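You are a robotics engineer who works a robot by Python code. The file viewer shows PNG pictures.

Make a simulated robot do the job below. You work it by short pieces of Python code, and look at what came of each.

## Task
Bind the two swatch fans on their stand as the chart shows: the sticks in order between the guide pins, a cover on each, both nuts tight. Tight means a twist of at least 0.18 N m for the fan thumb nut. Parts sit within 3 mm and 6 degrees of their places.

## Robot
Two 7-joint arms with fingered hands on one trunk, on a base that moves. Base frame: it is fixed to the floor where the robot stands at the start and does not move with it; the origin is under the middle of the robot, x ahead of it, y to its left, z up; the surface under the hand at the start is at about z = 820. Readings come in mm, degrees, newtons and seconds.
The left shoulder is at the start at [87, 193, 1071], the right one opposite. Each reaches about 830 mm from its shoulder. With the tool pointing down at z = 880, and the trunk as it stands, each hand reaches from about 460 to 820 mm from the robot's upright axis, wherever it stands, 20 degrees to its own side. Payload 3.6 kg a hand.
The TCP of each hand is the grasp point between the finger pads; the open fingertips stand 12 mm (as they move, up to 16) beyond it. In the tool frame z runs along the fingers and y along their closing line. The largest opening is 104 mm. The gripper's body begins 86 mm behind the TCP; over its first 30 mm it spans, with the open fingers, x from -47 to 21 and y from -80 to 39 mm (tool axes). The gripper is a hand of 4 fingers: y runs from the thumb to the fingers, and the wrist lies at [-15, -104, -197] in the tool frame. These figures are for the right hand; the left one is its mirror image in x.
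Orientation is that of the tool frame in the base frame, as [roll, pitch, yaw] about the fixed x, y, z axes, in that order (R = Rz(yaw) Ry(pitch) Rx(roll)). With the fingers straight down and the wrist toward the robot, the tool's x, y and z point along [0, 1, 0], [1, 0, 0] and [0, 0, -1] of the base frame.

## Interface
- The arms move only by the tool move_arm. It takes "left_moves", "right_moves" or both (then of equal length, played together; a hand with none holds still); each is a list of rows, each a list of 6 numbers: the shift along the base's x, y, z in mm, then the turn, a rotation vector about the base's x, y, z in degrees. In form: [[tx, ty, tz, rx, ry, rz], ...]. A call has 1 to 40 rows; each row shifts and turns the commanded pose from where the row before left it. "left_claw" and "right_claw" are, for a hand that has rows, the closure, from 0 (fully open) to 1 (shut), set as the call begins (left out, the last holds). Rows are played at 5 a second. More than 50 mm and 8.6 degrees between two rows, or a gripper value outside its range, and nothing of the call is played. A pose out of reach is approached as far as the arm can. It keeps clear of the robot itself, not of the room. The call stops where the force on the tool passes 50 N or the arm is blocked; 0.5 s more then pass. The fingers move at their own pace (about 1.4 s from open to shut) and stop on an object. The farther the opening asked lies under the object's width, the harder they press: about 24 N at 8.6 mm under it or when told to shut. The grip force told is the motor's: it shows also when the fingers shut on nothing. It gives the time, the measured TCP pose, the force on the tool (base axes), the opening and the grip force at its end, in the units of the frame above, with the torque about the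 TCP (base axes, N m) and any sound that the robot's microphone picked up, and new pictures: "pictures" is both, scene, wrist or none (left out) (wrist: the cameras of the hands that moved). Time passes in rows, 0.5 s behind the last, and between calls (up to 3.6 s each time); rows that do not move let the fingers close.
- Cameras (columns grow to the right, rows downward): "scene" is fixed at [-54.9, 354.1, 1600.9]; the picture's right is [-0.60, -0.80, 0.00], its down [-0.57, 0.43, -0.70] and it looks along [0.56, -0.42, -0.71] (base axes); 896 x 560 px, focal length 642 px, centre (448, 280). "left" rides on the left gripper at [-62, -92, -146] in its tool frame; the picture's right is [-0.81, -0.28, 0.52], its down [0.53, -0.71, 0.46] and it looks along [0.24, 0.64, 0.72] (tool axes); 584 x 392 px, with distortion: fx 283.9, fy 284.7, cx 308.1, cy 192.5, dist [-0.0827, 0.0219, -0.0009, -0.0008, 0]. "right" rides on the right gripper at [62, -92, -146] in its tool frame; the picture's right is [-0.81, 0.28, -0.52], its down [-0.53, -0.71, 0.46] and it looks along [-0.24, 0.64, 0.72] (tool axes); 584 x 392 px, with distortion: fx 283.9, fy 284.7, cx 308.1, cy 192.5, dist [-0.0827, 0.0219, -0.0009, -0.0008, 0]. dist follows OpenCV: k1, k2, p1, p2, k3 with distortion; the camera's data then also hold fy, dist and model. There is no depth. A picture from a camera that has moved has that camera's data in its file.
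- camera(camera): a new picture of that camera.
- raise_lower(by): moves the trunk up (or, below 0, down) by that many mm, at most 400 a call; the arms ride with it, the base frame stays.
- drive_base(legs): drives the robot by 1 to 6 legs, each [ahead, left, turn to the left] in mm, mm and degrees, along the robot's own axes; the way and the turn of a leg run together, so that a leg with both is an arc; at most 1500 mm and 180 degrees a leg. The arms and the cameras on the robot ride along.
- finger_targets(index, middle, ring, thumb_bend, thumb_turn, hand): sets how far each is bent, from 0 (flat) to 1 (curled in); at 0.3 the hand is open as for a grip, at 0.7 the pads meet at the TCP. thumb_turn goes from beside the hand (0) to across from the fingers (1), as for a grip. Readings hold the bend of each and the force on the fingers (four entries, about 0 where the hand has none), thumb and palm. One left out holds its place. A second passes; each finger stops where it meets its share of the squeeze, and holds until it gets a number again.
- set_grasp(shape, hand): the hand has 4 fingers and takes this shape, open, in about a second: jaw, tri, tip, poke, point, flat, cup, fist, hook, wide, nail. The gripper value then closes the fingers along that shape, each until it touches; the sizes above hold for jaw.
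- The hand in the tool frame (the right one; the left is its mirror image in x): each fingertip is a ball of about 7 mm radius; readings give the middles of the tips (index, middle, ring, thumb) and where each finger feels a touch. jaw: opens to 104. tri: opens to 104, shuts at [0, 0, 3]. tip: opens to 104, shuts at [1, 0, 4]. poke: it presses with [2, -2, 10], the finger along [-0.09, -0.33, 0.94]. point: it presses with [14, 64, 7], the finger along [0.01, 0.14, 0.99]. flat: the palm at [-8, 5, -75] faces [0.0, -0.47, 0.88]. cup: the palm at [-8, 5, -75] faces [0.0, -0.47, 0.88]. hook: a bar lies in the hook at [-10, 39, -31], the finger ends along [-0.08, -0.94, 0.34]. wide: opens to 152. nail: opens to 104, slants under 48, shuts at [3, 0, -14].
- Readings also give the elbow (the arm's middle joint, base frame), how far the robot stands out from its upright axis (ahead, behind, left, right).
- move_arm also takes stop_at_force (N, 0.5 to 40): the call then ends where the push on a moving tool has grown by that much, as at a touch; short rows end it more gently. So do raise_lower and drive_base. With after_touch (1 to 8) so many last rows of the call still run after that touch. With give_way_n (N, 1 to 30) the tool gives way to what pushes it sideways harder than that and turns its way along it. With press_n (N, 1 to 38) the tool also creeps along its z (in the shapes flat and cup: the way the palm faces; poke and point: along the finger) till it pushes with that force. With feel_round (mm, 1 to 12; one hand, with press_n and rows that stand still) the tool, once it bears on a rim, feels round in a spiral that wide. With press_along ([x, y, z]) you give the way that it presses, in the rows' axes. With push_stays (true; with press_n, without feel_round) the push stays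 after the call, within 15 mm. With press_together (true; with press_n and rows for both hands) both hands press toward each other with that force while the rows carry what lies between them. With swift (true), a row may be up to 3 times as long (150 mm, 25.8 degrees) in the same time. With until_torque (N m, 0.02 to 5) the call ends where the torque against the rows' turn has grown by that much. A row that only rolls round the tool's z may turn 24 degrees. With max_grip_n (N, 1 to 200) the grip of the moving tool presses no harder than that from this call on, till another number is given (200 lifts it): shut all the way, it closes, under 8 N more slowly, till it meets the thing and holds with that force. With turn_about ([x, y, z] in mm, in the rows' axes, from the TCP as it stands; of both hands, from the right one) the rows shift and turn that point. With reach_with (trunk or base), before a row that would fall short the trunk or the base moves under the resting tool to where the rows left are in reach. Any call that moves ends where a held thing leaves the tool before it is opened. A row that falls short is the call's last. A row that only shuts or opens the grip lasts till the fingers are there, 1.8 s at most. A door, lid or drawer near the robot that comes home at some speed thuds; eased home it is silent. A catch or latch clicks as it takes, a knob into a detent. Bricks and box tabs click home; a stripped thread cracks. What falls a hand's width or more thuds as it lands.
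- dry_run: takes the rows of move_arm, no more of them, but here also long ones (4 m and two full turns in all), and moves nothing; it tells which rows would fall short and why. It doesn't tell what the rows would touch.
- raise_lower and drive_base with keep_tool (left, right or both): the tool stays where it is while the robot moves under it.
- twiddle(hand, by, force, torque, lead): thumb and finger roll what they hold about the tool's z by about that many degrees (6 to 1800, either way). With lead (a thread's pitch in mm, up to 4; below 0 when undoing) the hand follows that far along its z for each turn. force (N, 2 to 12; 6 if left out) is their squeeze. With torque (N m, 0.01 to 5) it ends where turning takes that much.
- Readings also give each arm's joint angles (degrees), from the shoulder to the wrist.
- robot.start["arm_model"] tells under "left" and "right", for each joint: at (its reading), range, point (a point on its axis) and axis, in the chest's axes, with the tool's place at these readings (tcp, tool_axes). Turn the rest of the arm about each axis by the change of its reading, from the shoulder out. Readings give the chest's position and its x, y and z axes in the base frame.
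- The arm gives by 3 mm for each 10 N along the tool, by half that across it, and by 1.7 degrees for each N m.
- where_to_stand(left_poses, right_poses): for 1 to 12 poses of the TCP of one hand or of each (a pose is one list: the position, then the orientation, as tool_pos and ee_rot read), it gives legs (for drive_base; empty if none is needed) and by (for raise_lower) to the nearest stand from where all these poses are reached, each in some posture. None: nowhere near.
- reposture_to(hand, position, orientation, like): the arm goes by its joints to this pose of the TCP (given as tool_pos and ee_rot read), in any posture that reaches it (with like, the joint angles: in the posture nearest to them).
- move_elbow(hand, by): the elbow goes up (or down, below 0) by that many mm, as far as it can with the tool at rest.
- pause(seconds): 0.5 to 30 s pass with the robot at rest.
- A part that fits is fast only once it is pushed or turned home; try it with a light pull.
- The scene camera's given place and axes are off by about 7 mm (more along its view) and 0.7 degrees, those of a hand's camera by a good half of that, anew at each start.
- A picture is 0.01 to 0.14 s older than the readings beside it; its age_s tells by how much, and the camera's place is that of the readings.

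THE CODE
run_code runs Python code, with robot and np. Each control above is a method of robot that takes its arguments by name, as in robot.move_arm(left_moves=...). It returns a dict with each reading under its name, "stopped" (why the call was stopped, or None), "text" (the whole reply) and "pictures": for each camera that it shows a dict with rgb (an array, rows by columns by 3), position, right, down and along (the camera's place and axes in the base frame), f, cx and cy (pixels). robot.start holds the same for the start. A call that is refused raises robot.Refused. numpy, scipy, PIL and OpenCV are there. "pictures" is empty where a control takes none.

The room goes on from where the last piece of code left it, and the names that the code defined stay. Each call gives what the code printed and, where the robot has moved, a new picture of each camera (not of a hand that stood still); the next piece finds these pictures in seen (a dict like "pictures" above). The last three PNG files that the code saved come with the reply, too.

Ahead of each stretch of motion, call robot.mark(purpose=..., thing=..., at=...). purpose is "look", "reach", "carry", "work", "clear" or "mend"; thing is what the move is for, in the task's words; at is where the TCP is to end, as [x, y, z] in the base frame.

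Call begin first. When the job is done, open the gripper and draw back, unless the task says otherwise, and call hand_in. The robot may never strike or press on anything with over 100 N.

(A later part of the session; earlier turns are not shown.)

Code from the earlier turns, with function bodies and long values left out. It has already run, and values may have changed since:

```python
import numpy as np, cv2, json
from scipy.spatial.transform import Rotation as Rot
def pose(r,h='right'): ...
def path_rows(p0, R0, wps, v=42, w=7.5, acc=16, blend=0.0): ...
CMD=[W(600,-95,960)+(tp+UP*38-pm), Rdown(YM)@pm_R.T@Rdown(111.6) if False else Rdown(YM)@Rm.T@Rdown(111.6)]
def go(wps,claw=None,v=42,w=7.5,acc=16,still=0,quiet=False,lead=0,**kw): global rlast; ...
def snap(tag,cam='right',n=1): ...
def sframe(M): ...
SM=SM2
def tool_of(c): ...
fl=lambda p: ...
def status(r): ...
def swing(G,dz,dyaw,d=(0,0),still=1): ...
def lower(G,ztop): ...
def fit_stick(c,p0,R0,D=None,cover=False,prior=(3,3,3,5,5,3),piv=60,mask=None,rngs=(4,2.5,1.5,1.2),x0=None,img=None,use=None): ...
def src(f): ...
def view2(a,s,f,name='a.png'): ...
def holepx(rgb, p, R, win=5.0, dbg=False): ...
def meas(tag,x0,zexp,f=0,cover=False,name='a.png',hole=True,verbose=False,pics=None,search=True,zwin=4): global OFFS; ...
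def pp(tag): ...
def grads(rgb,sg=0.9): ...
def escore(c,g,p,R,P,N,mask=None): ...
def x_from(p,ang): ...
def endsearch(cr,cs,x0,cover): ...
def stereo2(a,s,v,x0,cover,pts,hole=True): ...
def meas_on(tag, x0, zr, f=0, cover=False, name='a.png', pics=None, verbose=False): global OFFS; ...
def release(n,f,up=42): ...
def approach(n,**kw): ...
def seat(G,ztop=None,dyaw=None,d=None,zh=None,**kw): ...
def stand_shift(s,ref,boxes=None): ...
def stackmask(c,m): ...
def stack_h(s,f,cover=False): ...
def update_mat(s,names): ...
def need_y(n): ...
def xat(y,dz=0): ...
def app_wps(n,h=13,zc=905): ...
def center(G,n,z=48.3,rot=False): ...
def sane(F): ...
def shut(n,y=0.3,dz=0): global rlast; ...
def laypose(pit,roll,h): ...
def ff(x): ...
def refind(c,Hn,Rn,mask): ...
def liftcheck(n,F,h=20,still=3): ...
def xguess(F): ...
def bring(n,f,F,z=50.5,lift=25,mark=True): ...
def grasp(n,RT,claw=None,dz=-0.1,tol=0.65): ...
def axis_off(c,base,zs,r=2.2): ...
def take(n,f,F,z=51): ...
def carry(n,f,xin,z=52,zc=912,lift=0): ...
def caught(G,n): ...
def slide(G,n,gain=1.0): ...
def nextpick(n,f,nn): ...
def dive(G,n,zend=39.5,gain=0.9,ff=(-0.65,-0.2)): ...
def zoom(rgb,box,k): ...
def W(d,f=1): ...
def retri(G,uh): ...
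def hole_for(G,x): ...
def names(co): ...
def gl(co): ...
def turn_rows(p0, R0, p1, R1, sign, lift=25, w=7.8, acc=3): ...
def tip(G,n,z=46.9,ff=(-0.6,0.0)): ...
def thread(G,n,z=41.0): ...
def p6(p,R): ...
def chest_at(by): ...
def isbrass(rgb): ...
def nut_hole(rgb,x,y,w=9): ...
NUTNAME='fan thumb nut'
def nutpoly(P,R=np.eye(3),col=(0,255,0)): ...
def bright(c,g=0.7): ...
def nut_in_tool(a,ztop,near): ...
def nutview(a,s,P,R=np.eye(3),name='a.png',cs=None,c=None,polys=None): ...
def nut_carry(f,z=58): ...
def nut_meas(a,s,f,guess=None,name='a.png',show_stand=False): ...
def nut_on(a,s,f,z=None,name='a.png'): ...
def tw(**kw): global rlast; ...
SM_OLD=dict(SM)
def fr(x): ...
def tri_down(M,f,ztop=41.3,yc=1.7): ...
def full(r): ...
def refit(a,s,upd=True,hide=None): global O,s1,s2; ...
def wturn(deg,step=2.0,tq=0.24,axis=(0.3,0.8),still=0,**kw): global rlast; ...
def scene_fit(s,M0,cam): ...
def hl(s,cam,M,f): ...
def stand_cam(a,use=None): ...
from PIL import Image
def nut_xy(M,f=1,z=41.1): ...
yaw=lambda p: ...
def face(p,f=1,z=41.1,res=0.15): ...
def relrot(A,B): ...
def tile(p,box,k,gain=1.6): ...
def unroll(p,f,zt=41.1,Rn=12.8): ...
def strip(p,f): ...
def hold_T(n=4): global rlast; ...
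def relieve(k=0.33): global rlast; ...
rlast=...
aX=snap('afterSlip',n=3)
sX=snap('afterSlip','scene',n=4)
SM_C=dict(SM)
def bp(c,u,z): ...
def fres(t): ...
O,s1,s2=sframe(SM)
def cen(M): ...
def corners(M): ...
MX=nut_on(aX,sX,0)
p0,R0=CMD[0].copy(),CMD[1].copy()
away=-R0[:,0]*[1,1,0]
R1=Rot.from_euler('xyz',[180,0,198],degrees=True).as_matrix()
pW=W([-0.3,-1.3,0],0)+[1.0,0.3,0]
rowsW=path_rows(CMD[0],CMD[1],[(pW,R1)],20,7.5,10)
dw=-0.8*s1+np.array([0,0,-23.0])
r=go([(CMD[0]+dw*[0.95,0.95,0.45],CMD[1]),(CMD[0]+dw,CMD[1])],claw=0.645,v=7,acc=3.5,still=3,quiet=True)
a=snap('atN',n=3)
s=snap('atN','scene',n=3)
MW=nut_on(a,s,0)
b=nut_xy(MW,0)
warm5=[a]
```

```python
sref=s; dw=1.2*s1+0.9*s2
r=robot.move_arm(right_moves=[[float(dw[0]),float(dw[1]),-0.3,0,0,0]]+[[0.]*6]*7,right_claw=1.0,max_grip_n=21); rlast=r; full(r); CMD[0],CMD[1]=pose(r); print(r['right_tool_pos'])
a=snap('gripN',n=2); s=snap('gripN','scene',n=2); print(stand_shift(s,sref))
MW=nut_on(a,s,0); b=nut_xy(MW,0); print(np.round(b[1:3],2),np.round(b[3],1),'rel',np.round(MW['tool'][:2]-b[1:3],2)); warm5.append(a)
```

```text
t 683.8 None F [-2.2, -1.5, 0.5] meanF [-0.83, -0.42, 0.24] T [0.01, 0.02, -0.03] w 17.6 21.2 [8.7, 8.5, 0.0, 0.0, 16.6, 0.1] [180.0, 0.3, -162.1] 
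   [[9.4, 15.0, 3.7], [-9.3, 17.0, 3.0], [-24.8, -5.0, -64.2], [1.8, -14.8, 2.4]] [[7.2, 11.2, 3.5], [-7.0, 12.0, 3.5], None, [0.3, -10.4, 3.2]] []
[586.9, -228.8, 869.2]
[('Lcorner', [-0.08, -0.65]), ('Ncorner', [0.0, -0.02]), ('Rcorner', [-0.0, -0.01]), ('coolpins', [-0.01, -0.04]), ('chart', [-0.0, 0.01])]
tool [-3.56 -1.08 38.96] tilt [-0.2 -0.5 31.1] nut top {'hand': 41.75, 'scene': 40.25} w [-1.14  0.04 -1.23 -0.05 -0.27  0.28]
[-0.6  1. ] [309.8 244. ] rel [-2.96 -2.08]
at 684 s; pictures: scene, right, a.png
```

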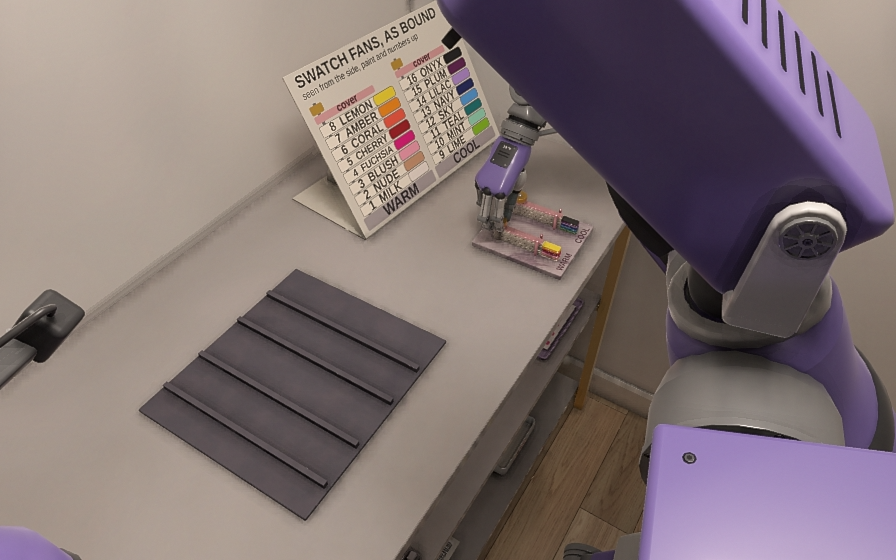

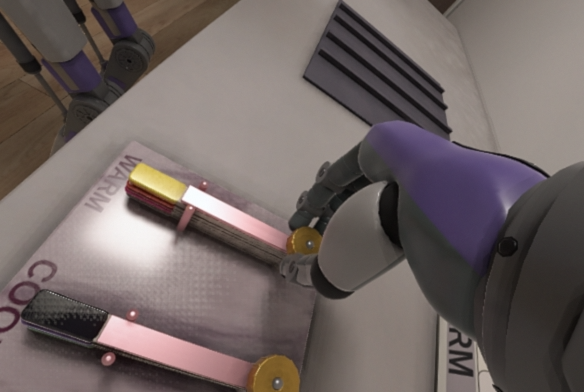

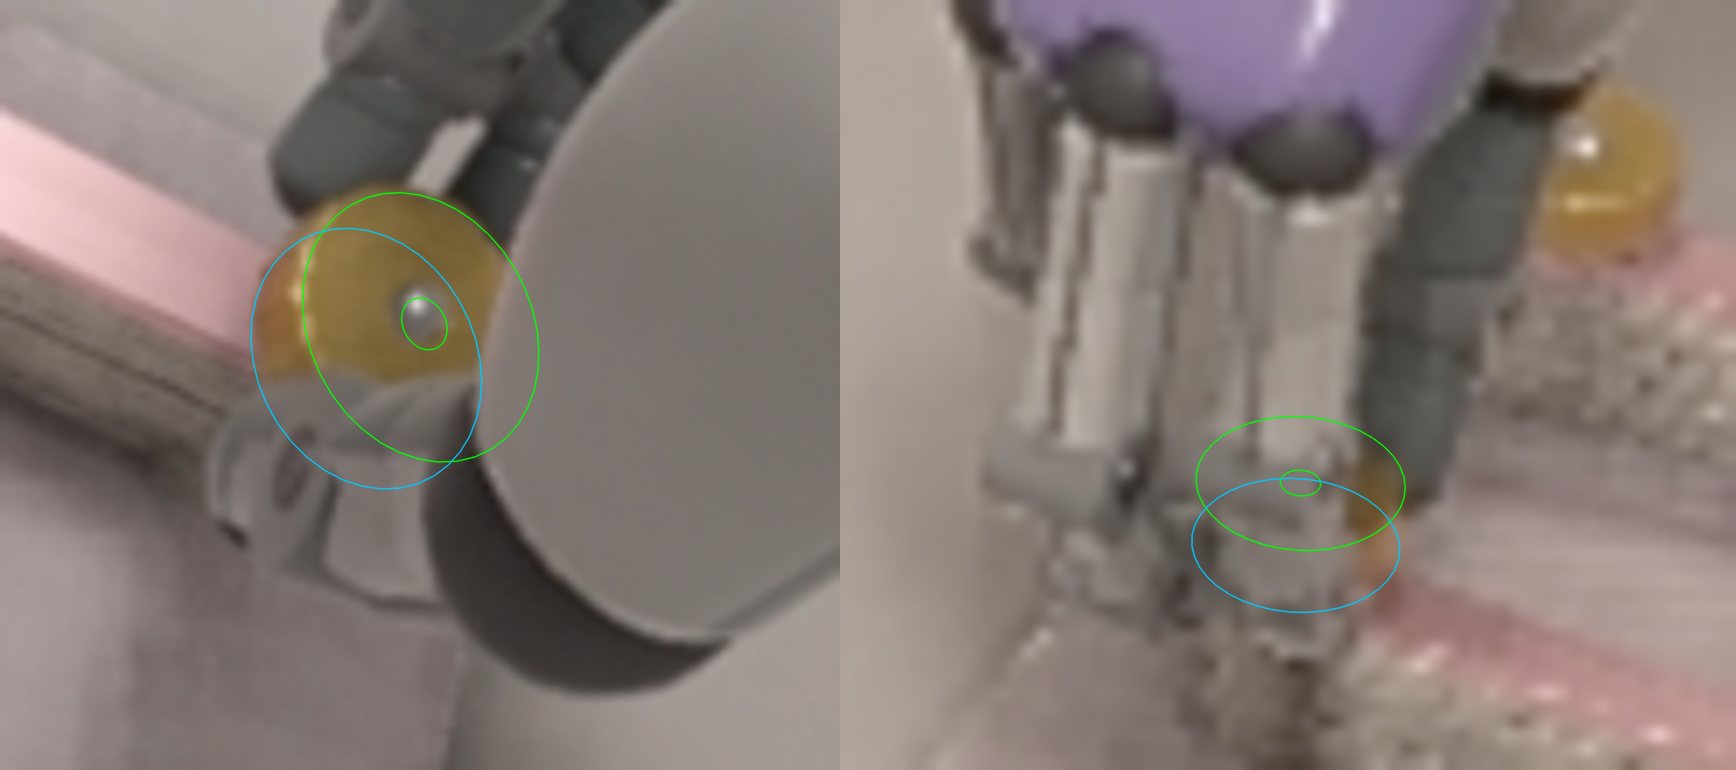

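```python
robot.mark(purpose='work',thing=NUTNAME,at=fl(CMD[0]))
r=wturn(27,step=3,tq=0.30,axis=(-1.2,1.2),press_n=4.5); print(r['right_tool_pos'])
a=snap('turnN'); warm5.append(a); s=snap('turnN','scene',n=2); print(stand_shift(s,sref))
MW=nut_on(a,s,0); b=nut_xy(MW,0); print(np.round(b[1:3],2),np.round(b[3],1),'rel',np.round(MW['tool'][:2]-b[1:3],2))
Image.fromarray(np.vstack([strip(p,0) for p in warm5])).save('b.png')
```

```text
t 686.0 None F [-5.9, -0.7, 4.9] meanF None T [0.03, -0.02, 0.17] w 16.0 21.3 [8.8, 12.5, 0.1, 0.0, 18.6, 0.1] [179.9, 0.2, 171.4] 
   [[8.8, 10.6, 2.3], [-7.1, 17.4, 4.0], [-25.9, -4.0, -66.1], [-4.4, -14.3, 1.9]] [[5.5, 8.4, 2.1], [-8.0, 14.7, 3.7], None, [-3.7, -10.1, 2.4]] []
   turned -26.5 [-23.8, 72.8, 35.8, 91.9, 113.1, -57.9, -68.1]
[584.9, -227.0, 867.9]
[('Lcorner', [0.0, -0.61]), ('Ncorner', [-0.41, -0.06]), ('Rcorner', [-0.08, 0.0]), ('coolpins', [-0.15, -0.01]), ('chart', [-0.0, -0.01])]
tool [-5.41  0.76 38.18] tilt [ 0.1 -0.   4.4] nut top {'hand': 42.0, 'scene': 41.5} w [-0.55 -0.86 -0.47 -0.03  0.11  0.03]
[0.1 0.2] [313.2 245.1] rel [-5.51  0.56]
at 686 s; pictures: scene, right, a.png, b.png
```

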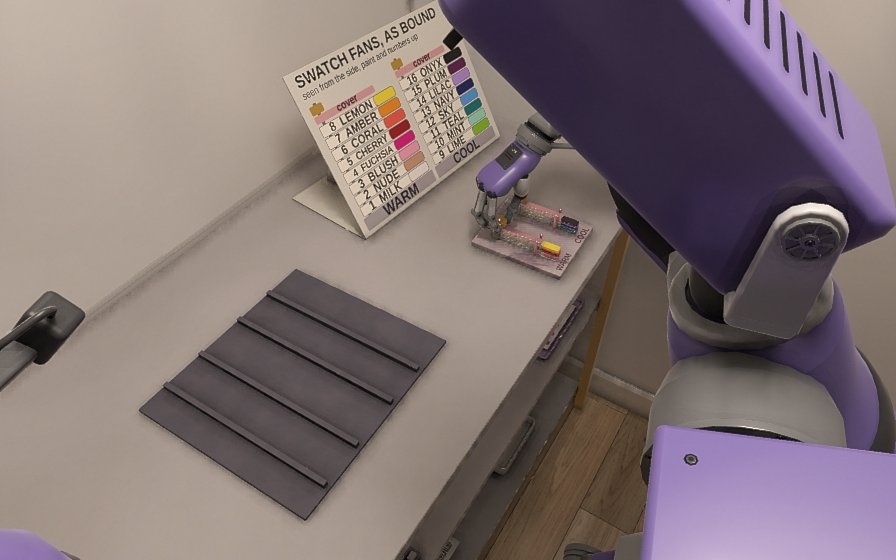

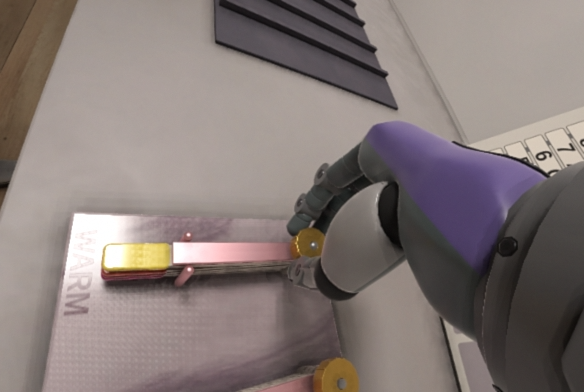

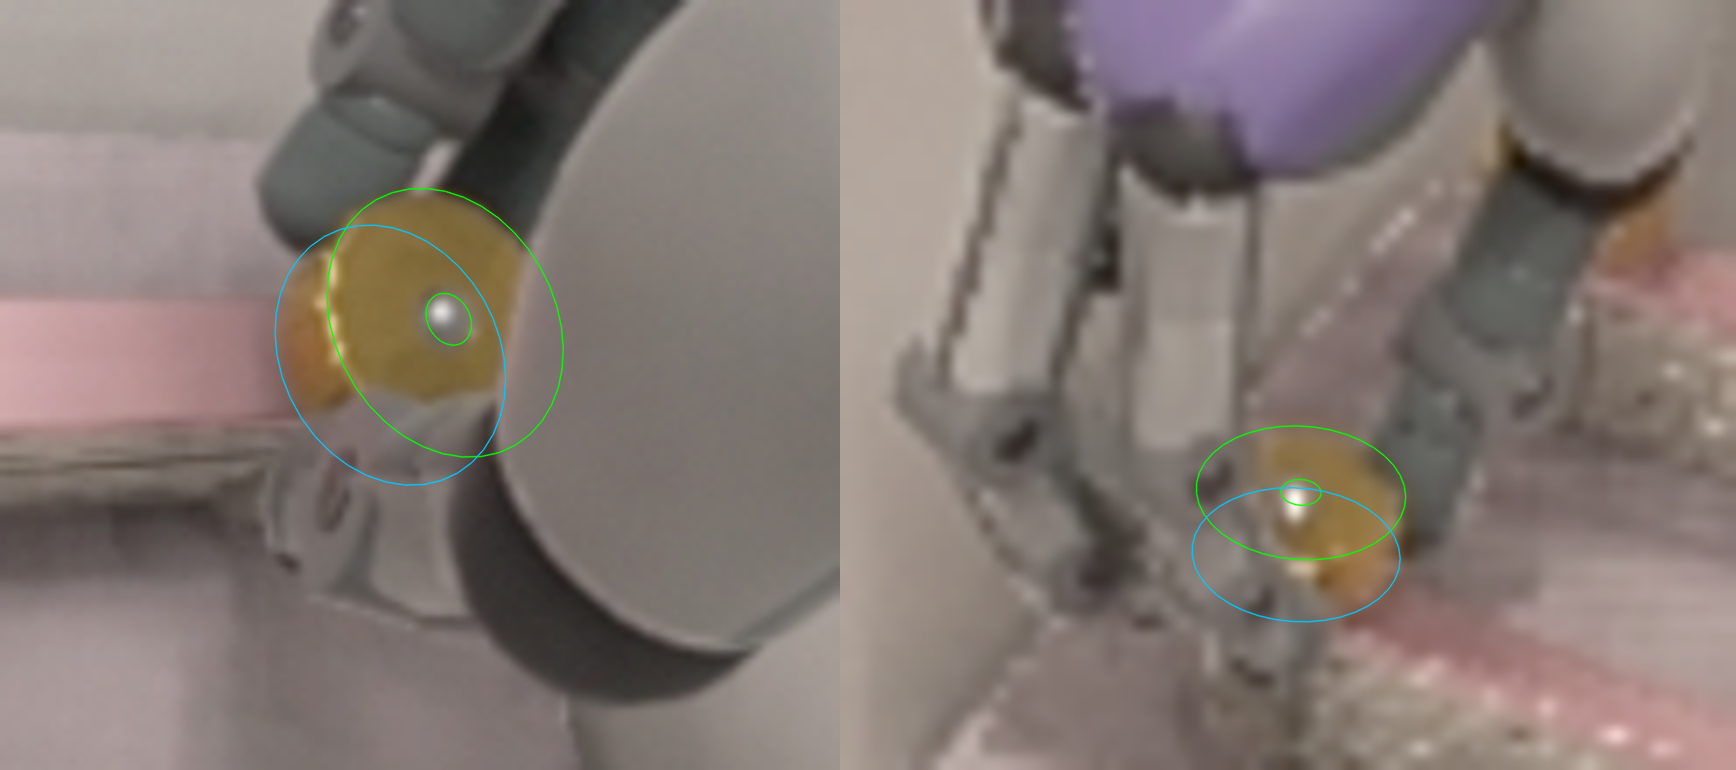

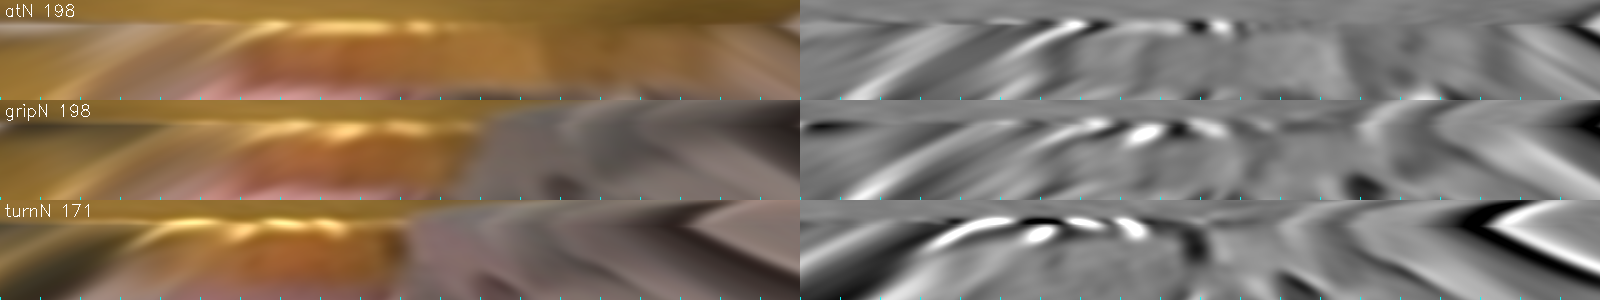

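```python
CMD[0],CMD[1]=pose(rlast); ax=CMD[1]@np.array([-3.5,1.3,0.]); e=0.3*s1
r=robot.move_arm(right_moves=[[float(e[0]),float(e[1]),0,0,0,-3]]*4,until_torque=0.13,turn_about=[float(v) for v in ax],press_n=7); rlast=r; CMD[0],CMD[1]=pose(r); full(r); print(r['right_tool_pos'])
a=snap('turnN'); warm5.append(a); rT=r
F=np.array(r['right_ft_force']); e=np.clip(F[:2]*0.13,-1.2,1.2)
rows=[[float(e[0]),float(e[1]),0,0,0,0],[float(e[0]),float(e[1]),0.3,0,0,0],[0,0,1.2,0,0,0],[0,0,4,0,0,0],[0,0,8,0,0,0],[0,0,9,0,0,0],[0,0,6,0,0,0]]
robot.mark(purpose='clear',thing=NUTNAME,at=fl(CMD[0]+[0,0,27]))
r=robot.move_arm(right_moves=rows,right_claw=0.6); rlast=r; CMD[0],CMD[1]=pose(r); full(r); print(r['right_tool_pos'])
a2=snap('offN',n=3); s=snap('offN','scene',n=3); print(stand_shift(s,sref)); warm5.append(a2)
Image.fromarray(np.vstack([strip(p,0) for p in warm5])).save('b.png')
MW=nut_on(a2,s,0); b=nut_xy(MW,0); print(np.round(b[1:3],2),np.round(b[3],1),'rel',np.round(MW['tool'][:2]-b[1:3],2))
```

```text
t 687.2 None F [-5.3, -3.3, 7.7] meanF None T [-0.03, 0.02, 0.18] w 16.0 21.2 [13.6, 9.6, 0.1, 0.0, 21.1, 0.0] [179.7, -0.2, 159.4] 
   [[8.8, 10.6, 2.3], [-10.3, 17.6, 2.6], [-25.9, -4.0, -66.1], [-1.5, -16.2, 2.4]] [[5.7, 7.9, 2.7], [-7.1, 13.9, 2.7], None, [-0.5, -10.6, 3.0]] []
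[586.9, -225.6, 865.9]
t 691.2 None F [0.2, 0.3, -0.4] meanF None T [0.01, -0.03, -0.01] w 41.5 0.1 [0.0, 0.1, 0.0, 0.0, 0.0, 0.1] [179.7, 0.4, 159.0] 
   [[9.3, 27.8, 4.3], [-8.6, 27.9, 3.7], [-24.7, -7.0, -56.1], [0.2, -28.6, 2.3]] None []
[586.3, -226.8, 893.2]
[('Lcorner', [0.03, -0.65]), ('Ncorner', [-1.11, 0.18]), ('Rcorner', [0.0, -0.0]), ('coolpins', [-0.27, 0.11]), ('chart', [0.0, 0.0])]
tool [-2.84  1.07 62.76] tilt [ 0.2 -0.4 -8. ] nut top {'hand': 44.0, 'scene': 41.5} w [ 0.27 -0.21 -0.76  0.03  0.14  0.03]
[2.1 0. ] [294.1 255.2] rel [-4.94  1.07]
at 691 s; pictures: scene, right, b.png, a.png
```

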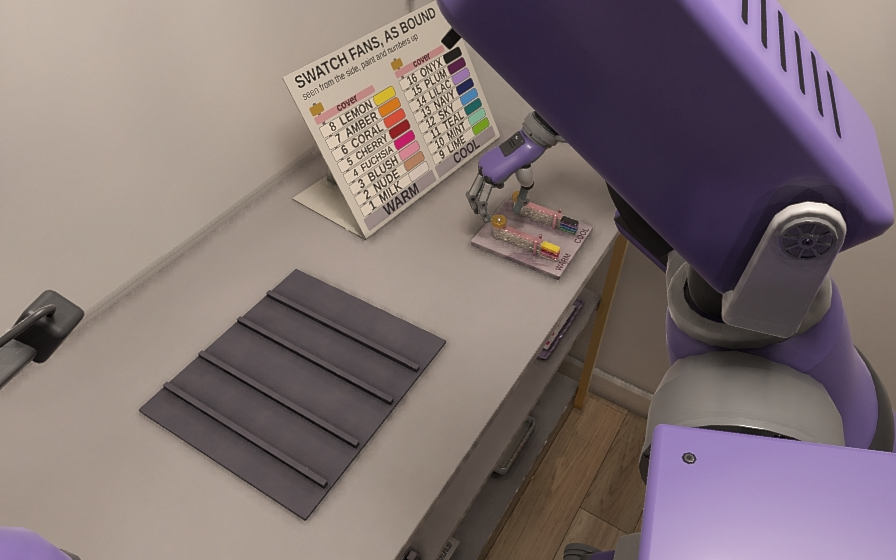

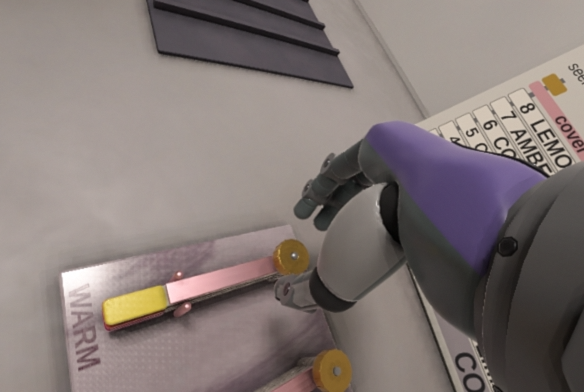

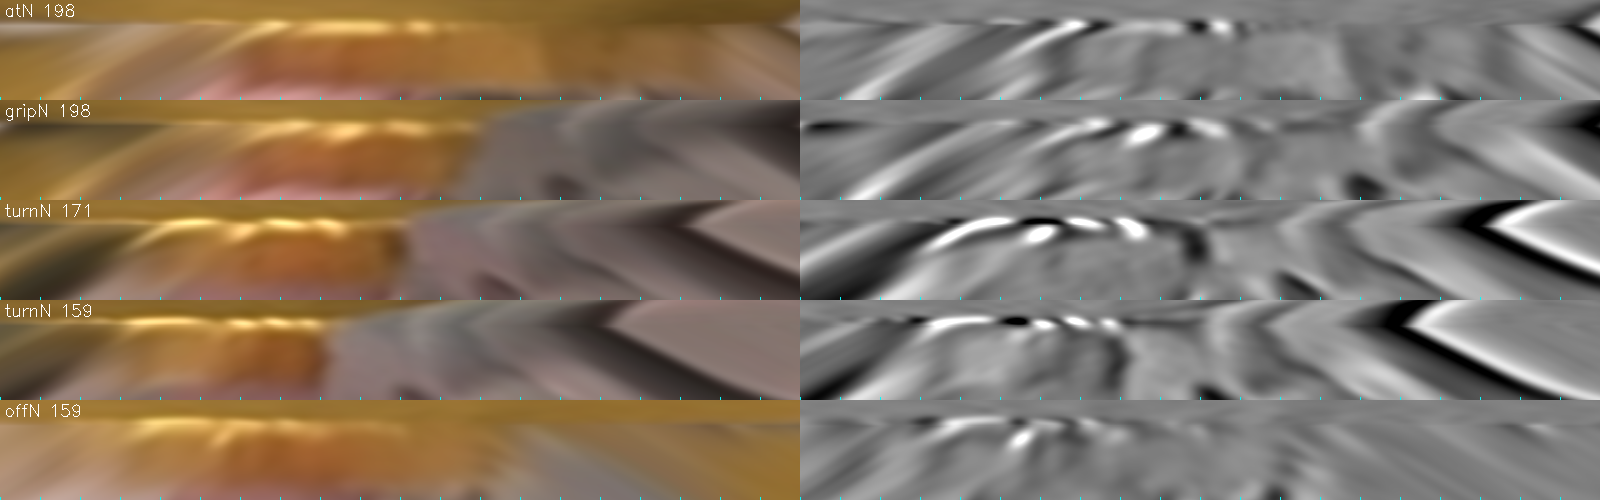

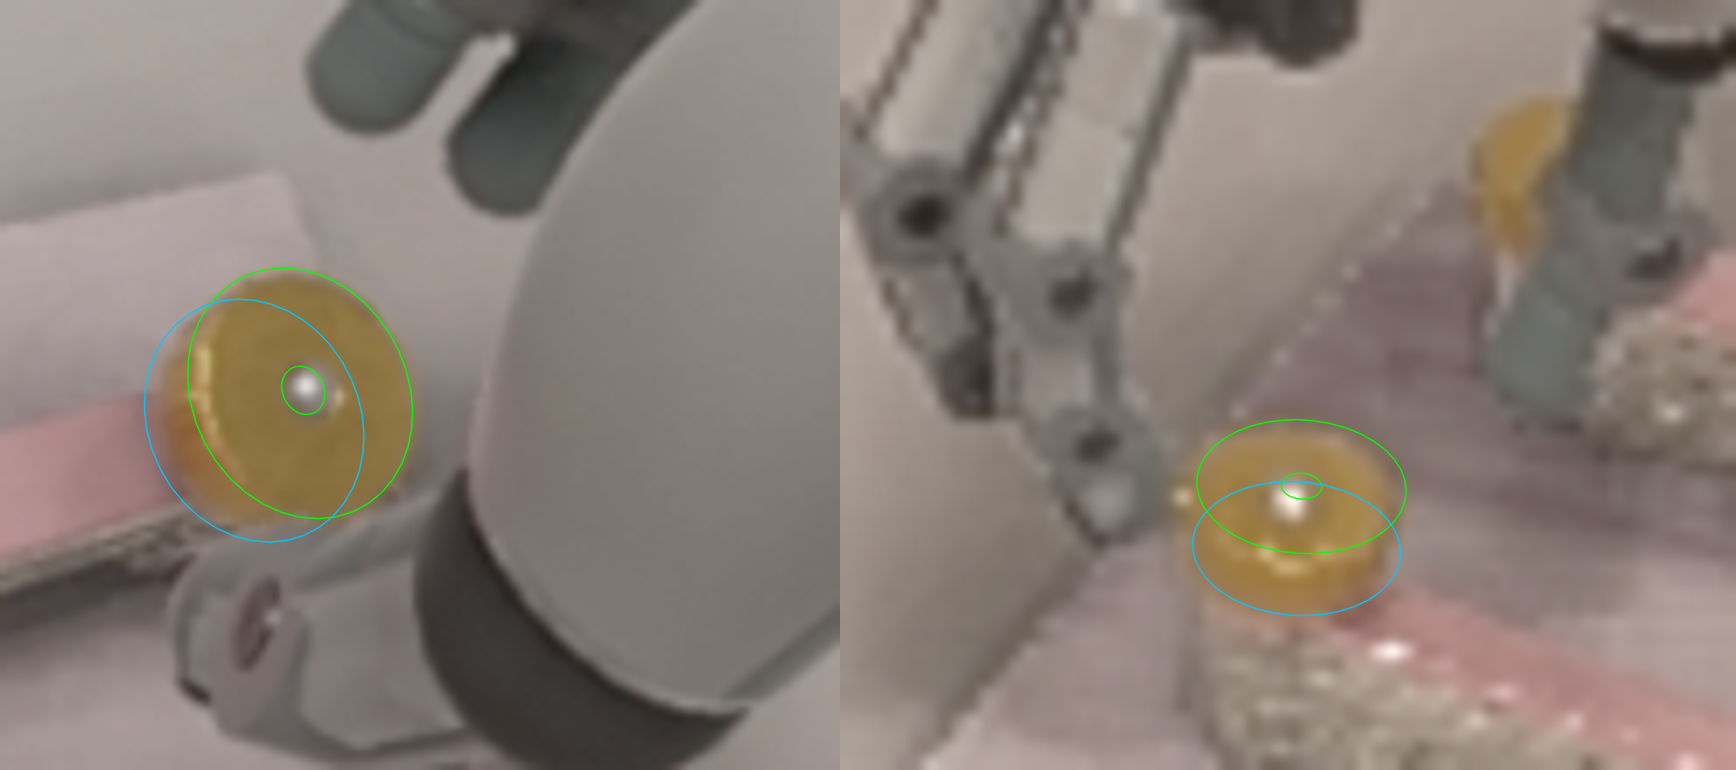

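```python
refit(a2,s); refit(a2,s); MW=nut_on(a2,s,0); b=nut_xy(MW,0); rel=MW['tool'][:2]-np.array(b[1:3]); print('rel',np.round(rel,2),np.round(b[1:3],2))
# nut axis in reading coordinates, from the last several hand pictures
est=[]
for p in warm5:
    v,rep=stand_cam(p); c=dict(v['cf']); c['rgb']=p['c']['rgb']; bb=nut_xy(dict(cf=c),0); pT,RT_=tool_of(c); e_=p['p']+(W([bb[1],bb[2],41.1],0)-pT); est.append(e_); print(p['tag'],round(yaw(p)),np.round(e_,1))
pN=np.array(est[-1]); R1=Rot.from_euler('xyz',[180,0,196],degrees=True).as_matrix()
pN[:2]=0.5*(pN[:2]+est[1][:2]+(pN[:2]-est[2][:2])*0.5)
pt=pN-R1@np.array([-0.3,1.6,0]); pt[2]=869.6; print('aim',np.round(pt,1),'now',CMD[0])
robot.mark(purpose='mend',thing=NUTNAME,at=fl(pt))
Rm=Rot.from_euler('xyz',[180,0,190],degrees=True).as_matrix()
r=go([(np.array([pt[0],pt[1],888.]),Rm),(np.array([pt[0],pt[1],879.]),R1),(pt,R1)],claw=0.63,v=7,acc=4,still=3,quiet=True); status(r); print(r['right_tool_pos'],r.get('right_touch'))
a=snap('atN',n=3); s=snap('atN','scene',n=3); MW=nut_on(a,s,0); b=nut_xy(MW,0); print(np.round(b[1:3],2),np.round(b[3],1),'rel',np.round(MW['tool'][:2]-b[1:3],2))
def nut_tool(M,b,f=0):
    pT,RT_=tool_of(M['cf']); return RT_.T@(W([b[1],b[2],41.1],f)-pT)
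print('nut in tool',np.round(nut_tool(MW,b),2)); warm6=[a]
```

```text
stand {'x': 589.25, 'y': -226.79, 'yaw': 23.33} w [ 0.21  0.67 -0.53  0.06  0.08 -0.06] [-0.02 -0.06 -0.08]
stand {'x': 589.26, 'y': -226.79, 'yaw': 23.33} w [ 0.18  0.67 -0.49  0.06  0.07 -0.06] [-0.02 -0.06 -0.08]
tool [-4.86  0.82 63.52] tilt [ 0.2 -0.3 -7.9] nut top {'hand': 41.75, 'scene': 42.0} w [-0.98 -0.59  0.04  0.02  0.16  0.14]
rel [-5.46  0.92] [ 0.6 -0.1]
atN 198 [ 589.  -225.7  871.7]
gripN 198 [ 588.8 -225.6  871.1]
turnN 171 [ 590.2 -225.3  870.9]
turnN 159 [ 591.2 -225.4  870.8]
offN 159 [ 591.7 -225.5  870.8]
aim [ 590.8 -227.2  869.6] now [ 586.3 -226.8  893.2]
t 693.7 None q [-25.5, 91.5, 21.9, 78.8, 138.5, -63.9, -101.5] F [0.7, 0.6, -0.2] w 38.6 [0.0, 0.1, 0.1, 0.0, 0.0, 0.1] err [ 0.3 -1.5 -0.6]
[591.1, -228.7, 869.0] None
tool [-1.19 -2.1  38.64] tilt [-0.3  0.1 29.4] nut top {'hand': 40.75, 'scene': 42.0} w [-1.59  0.54 -1.64 -0.07 -0.2   0.45]
[-0.5  0.6] [307.2 241.5] rel [-0.69 -2.7 ]
nut in tool [-0.35  2.76 -2.47]
at 694 s; pictures: scene, right, a.png
```

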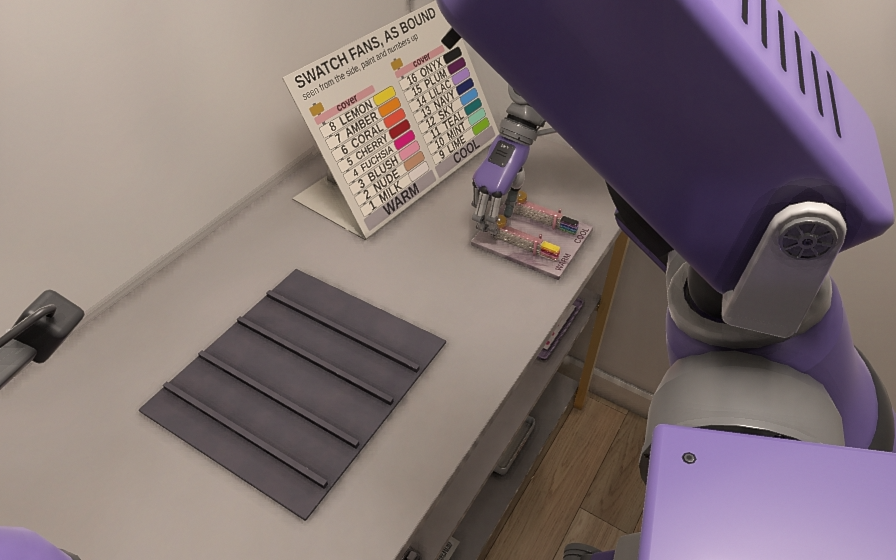

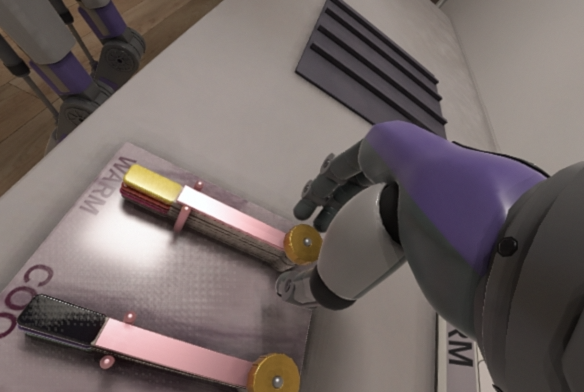

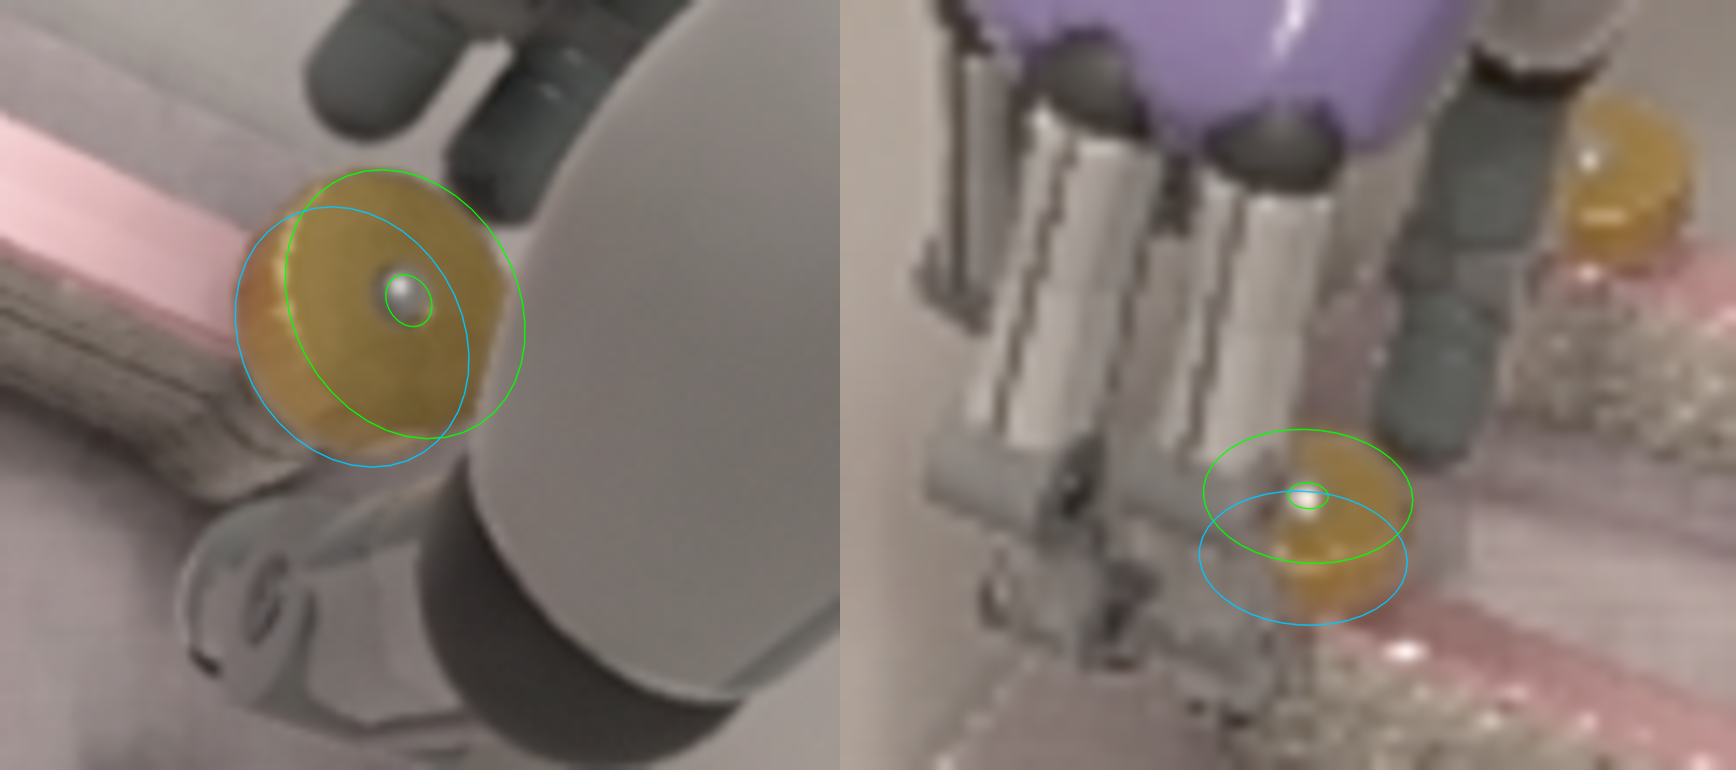

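```python
sref=s; dw=0.5*s2
r=robot.move_arm(right_moves=[[float(dw[0]),float(dw[1]),0.,0,0,0]]+[[0.]*6]*7,right_claw=1.0,max_grip_n=23); rlast=r; full(r); CMD[0],CMD[1]=pose(r); print(r['right_tool_pos'])
a=snap('gripN',n=2); s=snap('gripN','scene',n=2); print(stand_shift(s,sref))
MW=nut_on(a,s,0); b=nut_xy(MW,0); print(np.round(b[3],1),'nut in tool',np.round(nut_tool(MW,b),2)); warm6.append(a)
```

```text
t 696.1 None F [1.1, 0.0, 0.1] meanF [1.06, 0.39, 0.02] T [-0.03, 0.02, -0.02] w 14.8 23.3 [13.2, 9.5, 0.1, 0.0, 21.6, 0.0] [-179.8, -0.2, -164.0] 
   [[8.7, 16.3, 3.9], [-8.9, 15.3, 2.6], [-25.3, -6.2, -63.9], [-1.0, -15.4, 2.9]] [[7.4, 11.8, 4.5], [-7.2, 10.3, 3.3], None, [0.1, -10.9, 2.7]] []
[591.6, -227.3, 868.2]
[('Lcorner', [0.02, -2.48]), ('Ncorner', [0.0, -0.02]), ('Rcorner', [0.0, 0.0]), ('coolpins', [-0.0, -0.01]), ('chart', [-0.0, -0.0])]
tool [-0.81 -1.46 38.88] tilt [-0.3  0.1 29.4] nut top {'hand': 41.75, 'scene': 41.0} w [-2.32  0.21 -0.98 -0.07 -0.2   0.45]
[306.7 242.1] nut in tool [-0.22  2.3  -2.24]
at 696 s; pictures: scene, right, a.png
```

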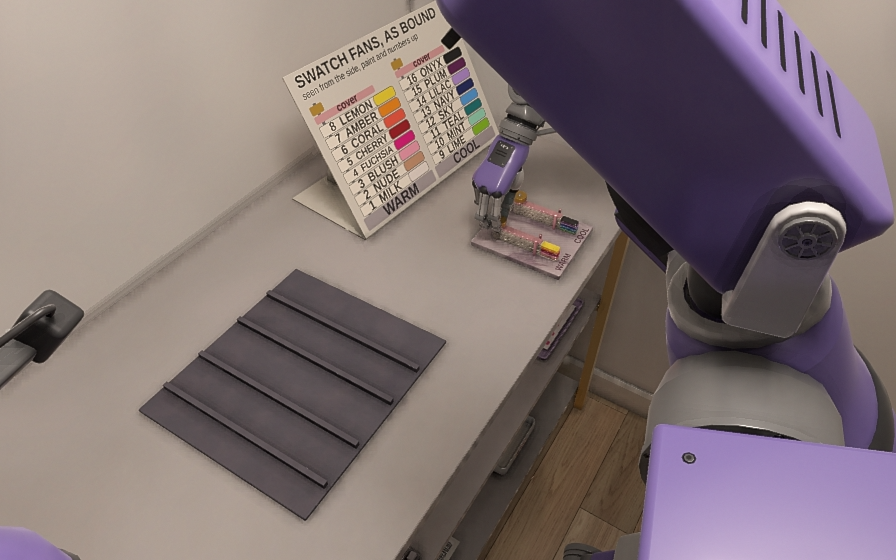

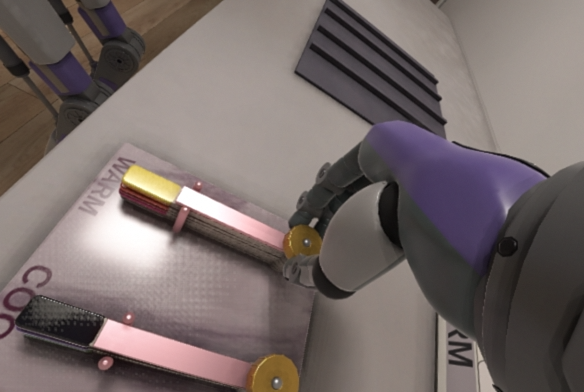

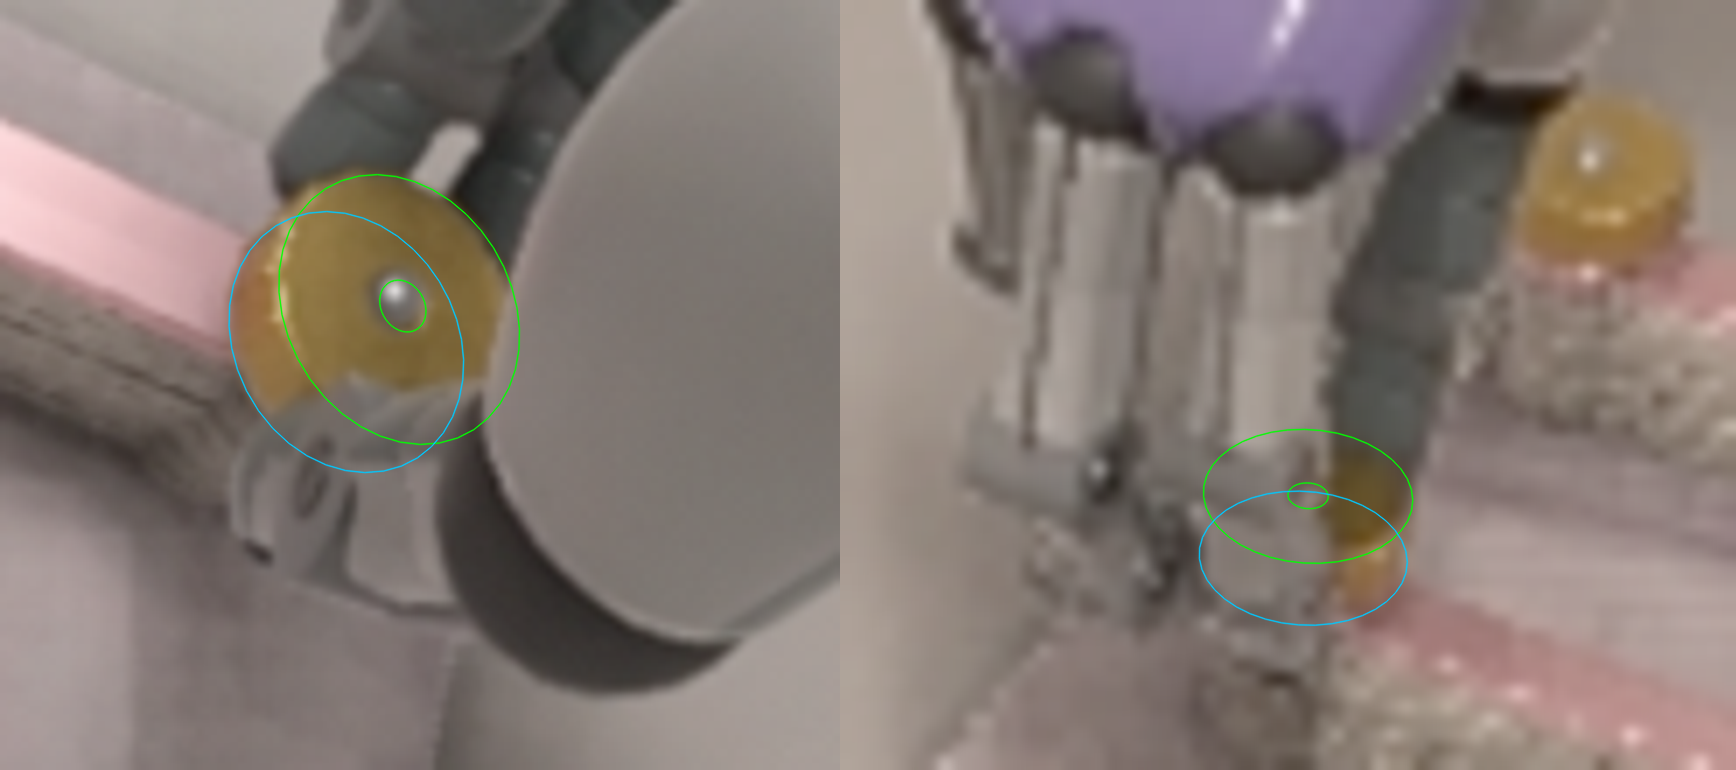

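```python
robot.mark(purpose='work',thing=NUTNAME,at=fl(CMD[0]))
r=wturn(33,step=3,tq=0.25,axis=(-0.1,1.4),press_n=4); print(r['right_tool_pos'])
a=snap('turnN'); warm6.append(a); s=snap('turnN','scene',n=2); print(stand_shift(s,sref))
MW=nut_on(a,s,0); b=nut_xy(MW,0); print(np.round(b[3],1),'nut in tool',np.round(nut_tool(MW,b),2))
Image.fromarray(np.vstack([strip(p,0) for p in warm6])).save('b.png')
```

```text
t 698.5 stopped in row 7 (right hand): the torque grew by the amount asked; the commanded pose is now the measured one F [-4.5, 0.2, -1.3] meanF None T [0.03, 0.07, 0.12] w 14.8 23.6 [10.3, 11.6, 0.0, 0.0, 18.2, 0.0] [-179.8, -0.6, 179.0] 
   [[9.3, 13.6, 3.9], [-7.9, 15.7, 3.3], [-26.3, -4.0, -66.3], [-1.1, -16.4, 3.6]] [[6.8, 10.6, 3.9], [-8.1, 11.8, 2.9], None, [-0.8, -11.4, 2.6]] []
   turned -17.0 [-24.2, 78.8, 32.1, 87.0, 121.5, -59.9, -78.5]
[589.3, -227.7, 870.0]
[('Lcorner', [-0.99, 19.5]), ('Ncorner', [-0.0, -0.08]), ('Rcorner', [-0.0, 0.0]), ('coolpins', [0.02, 0.08]), ('chart', [0.0, -0.0])]
tool [-3.03  0.1  38.18] tilt [-0.1  0.6 12.3] nut top {'hand': 42.0, 'scene': 42.0} w [-2.27  0.17 -1.98  0.03  0.06  0.32]
[309.9 243.4] nut in tool [-2.39  2.28 -2.95]
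at 699 s; pictures: scene, right, a.png, b.png
```

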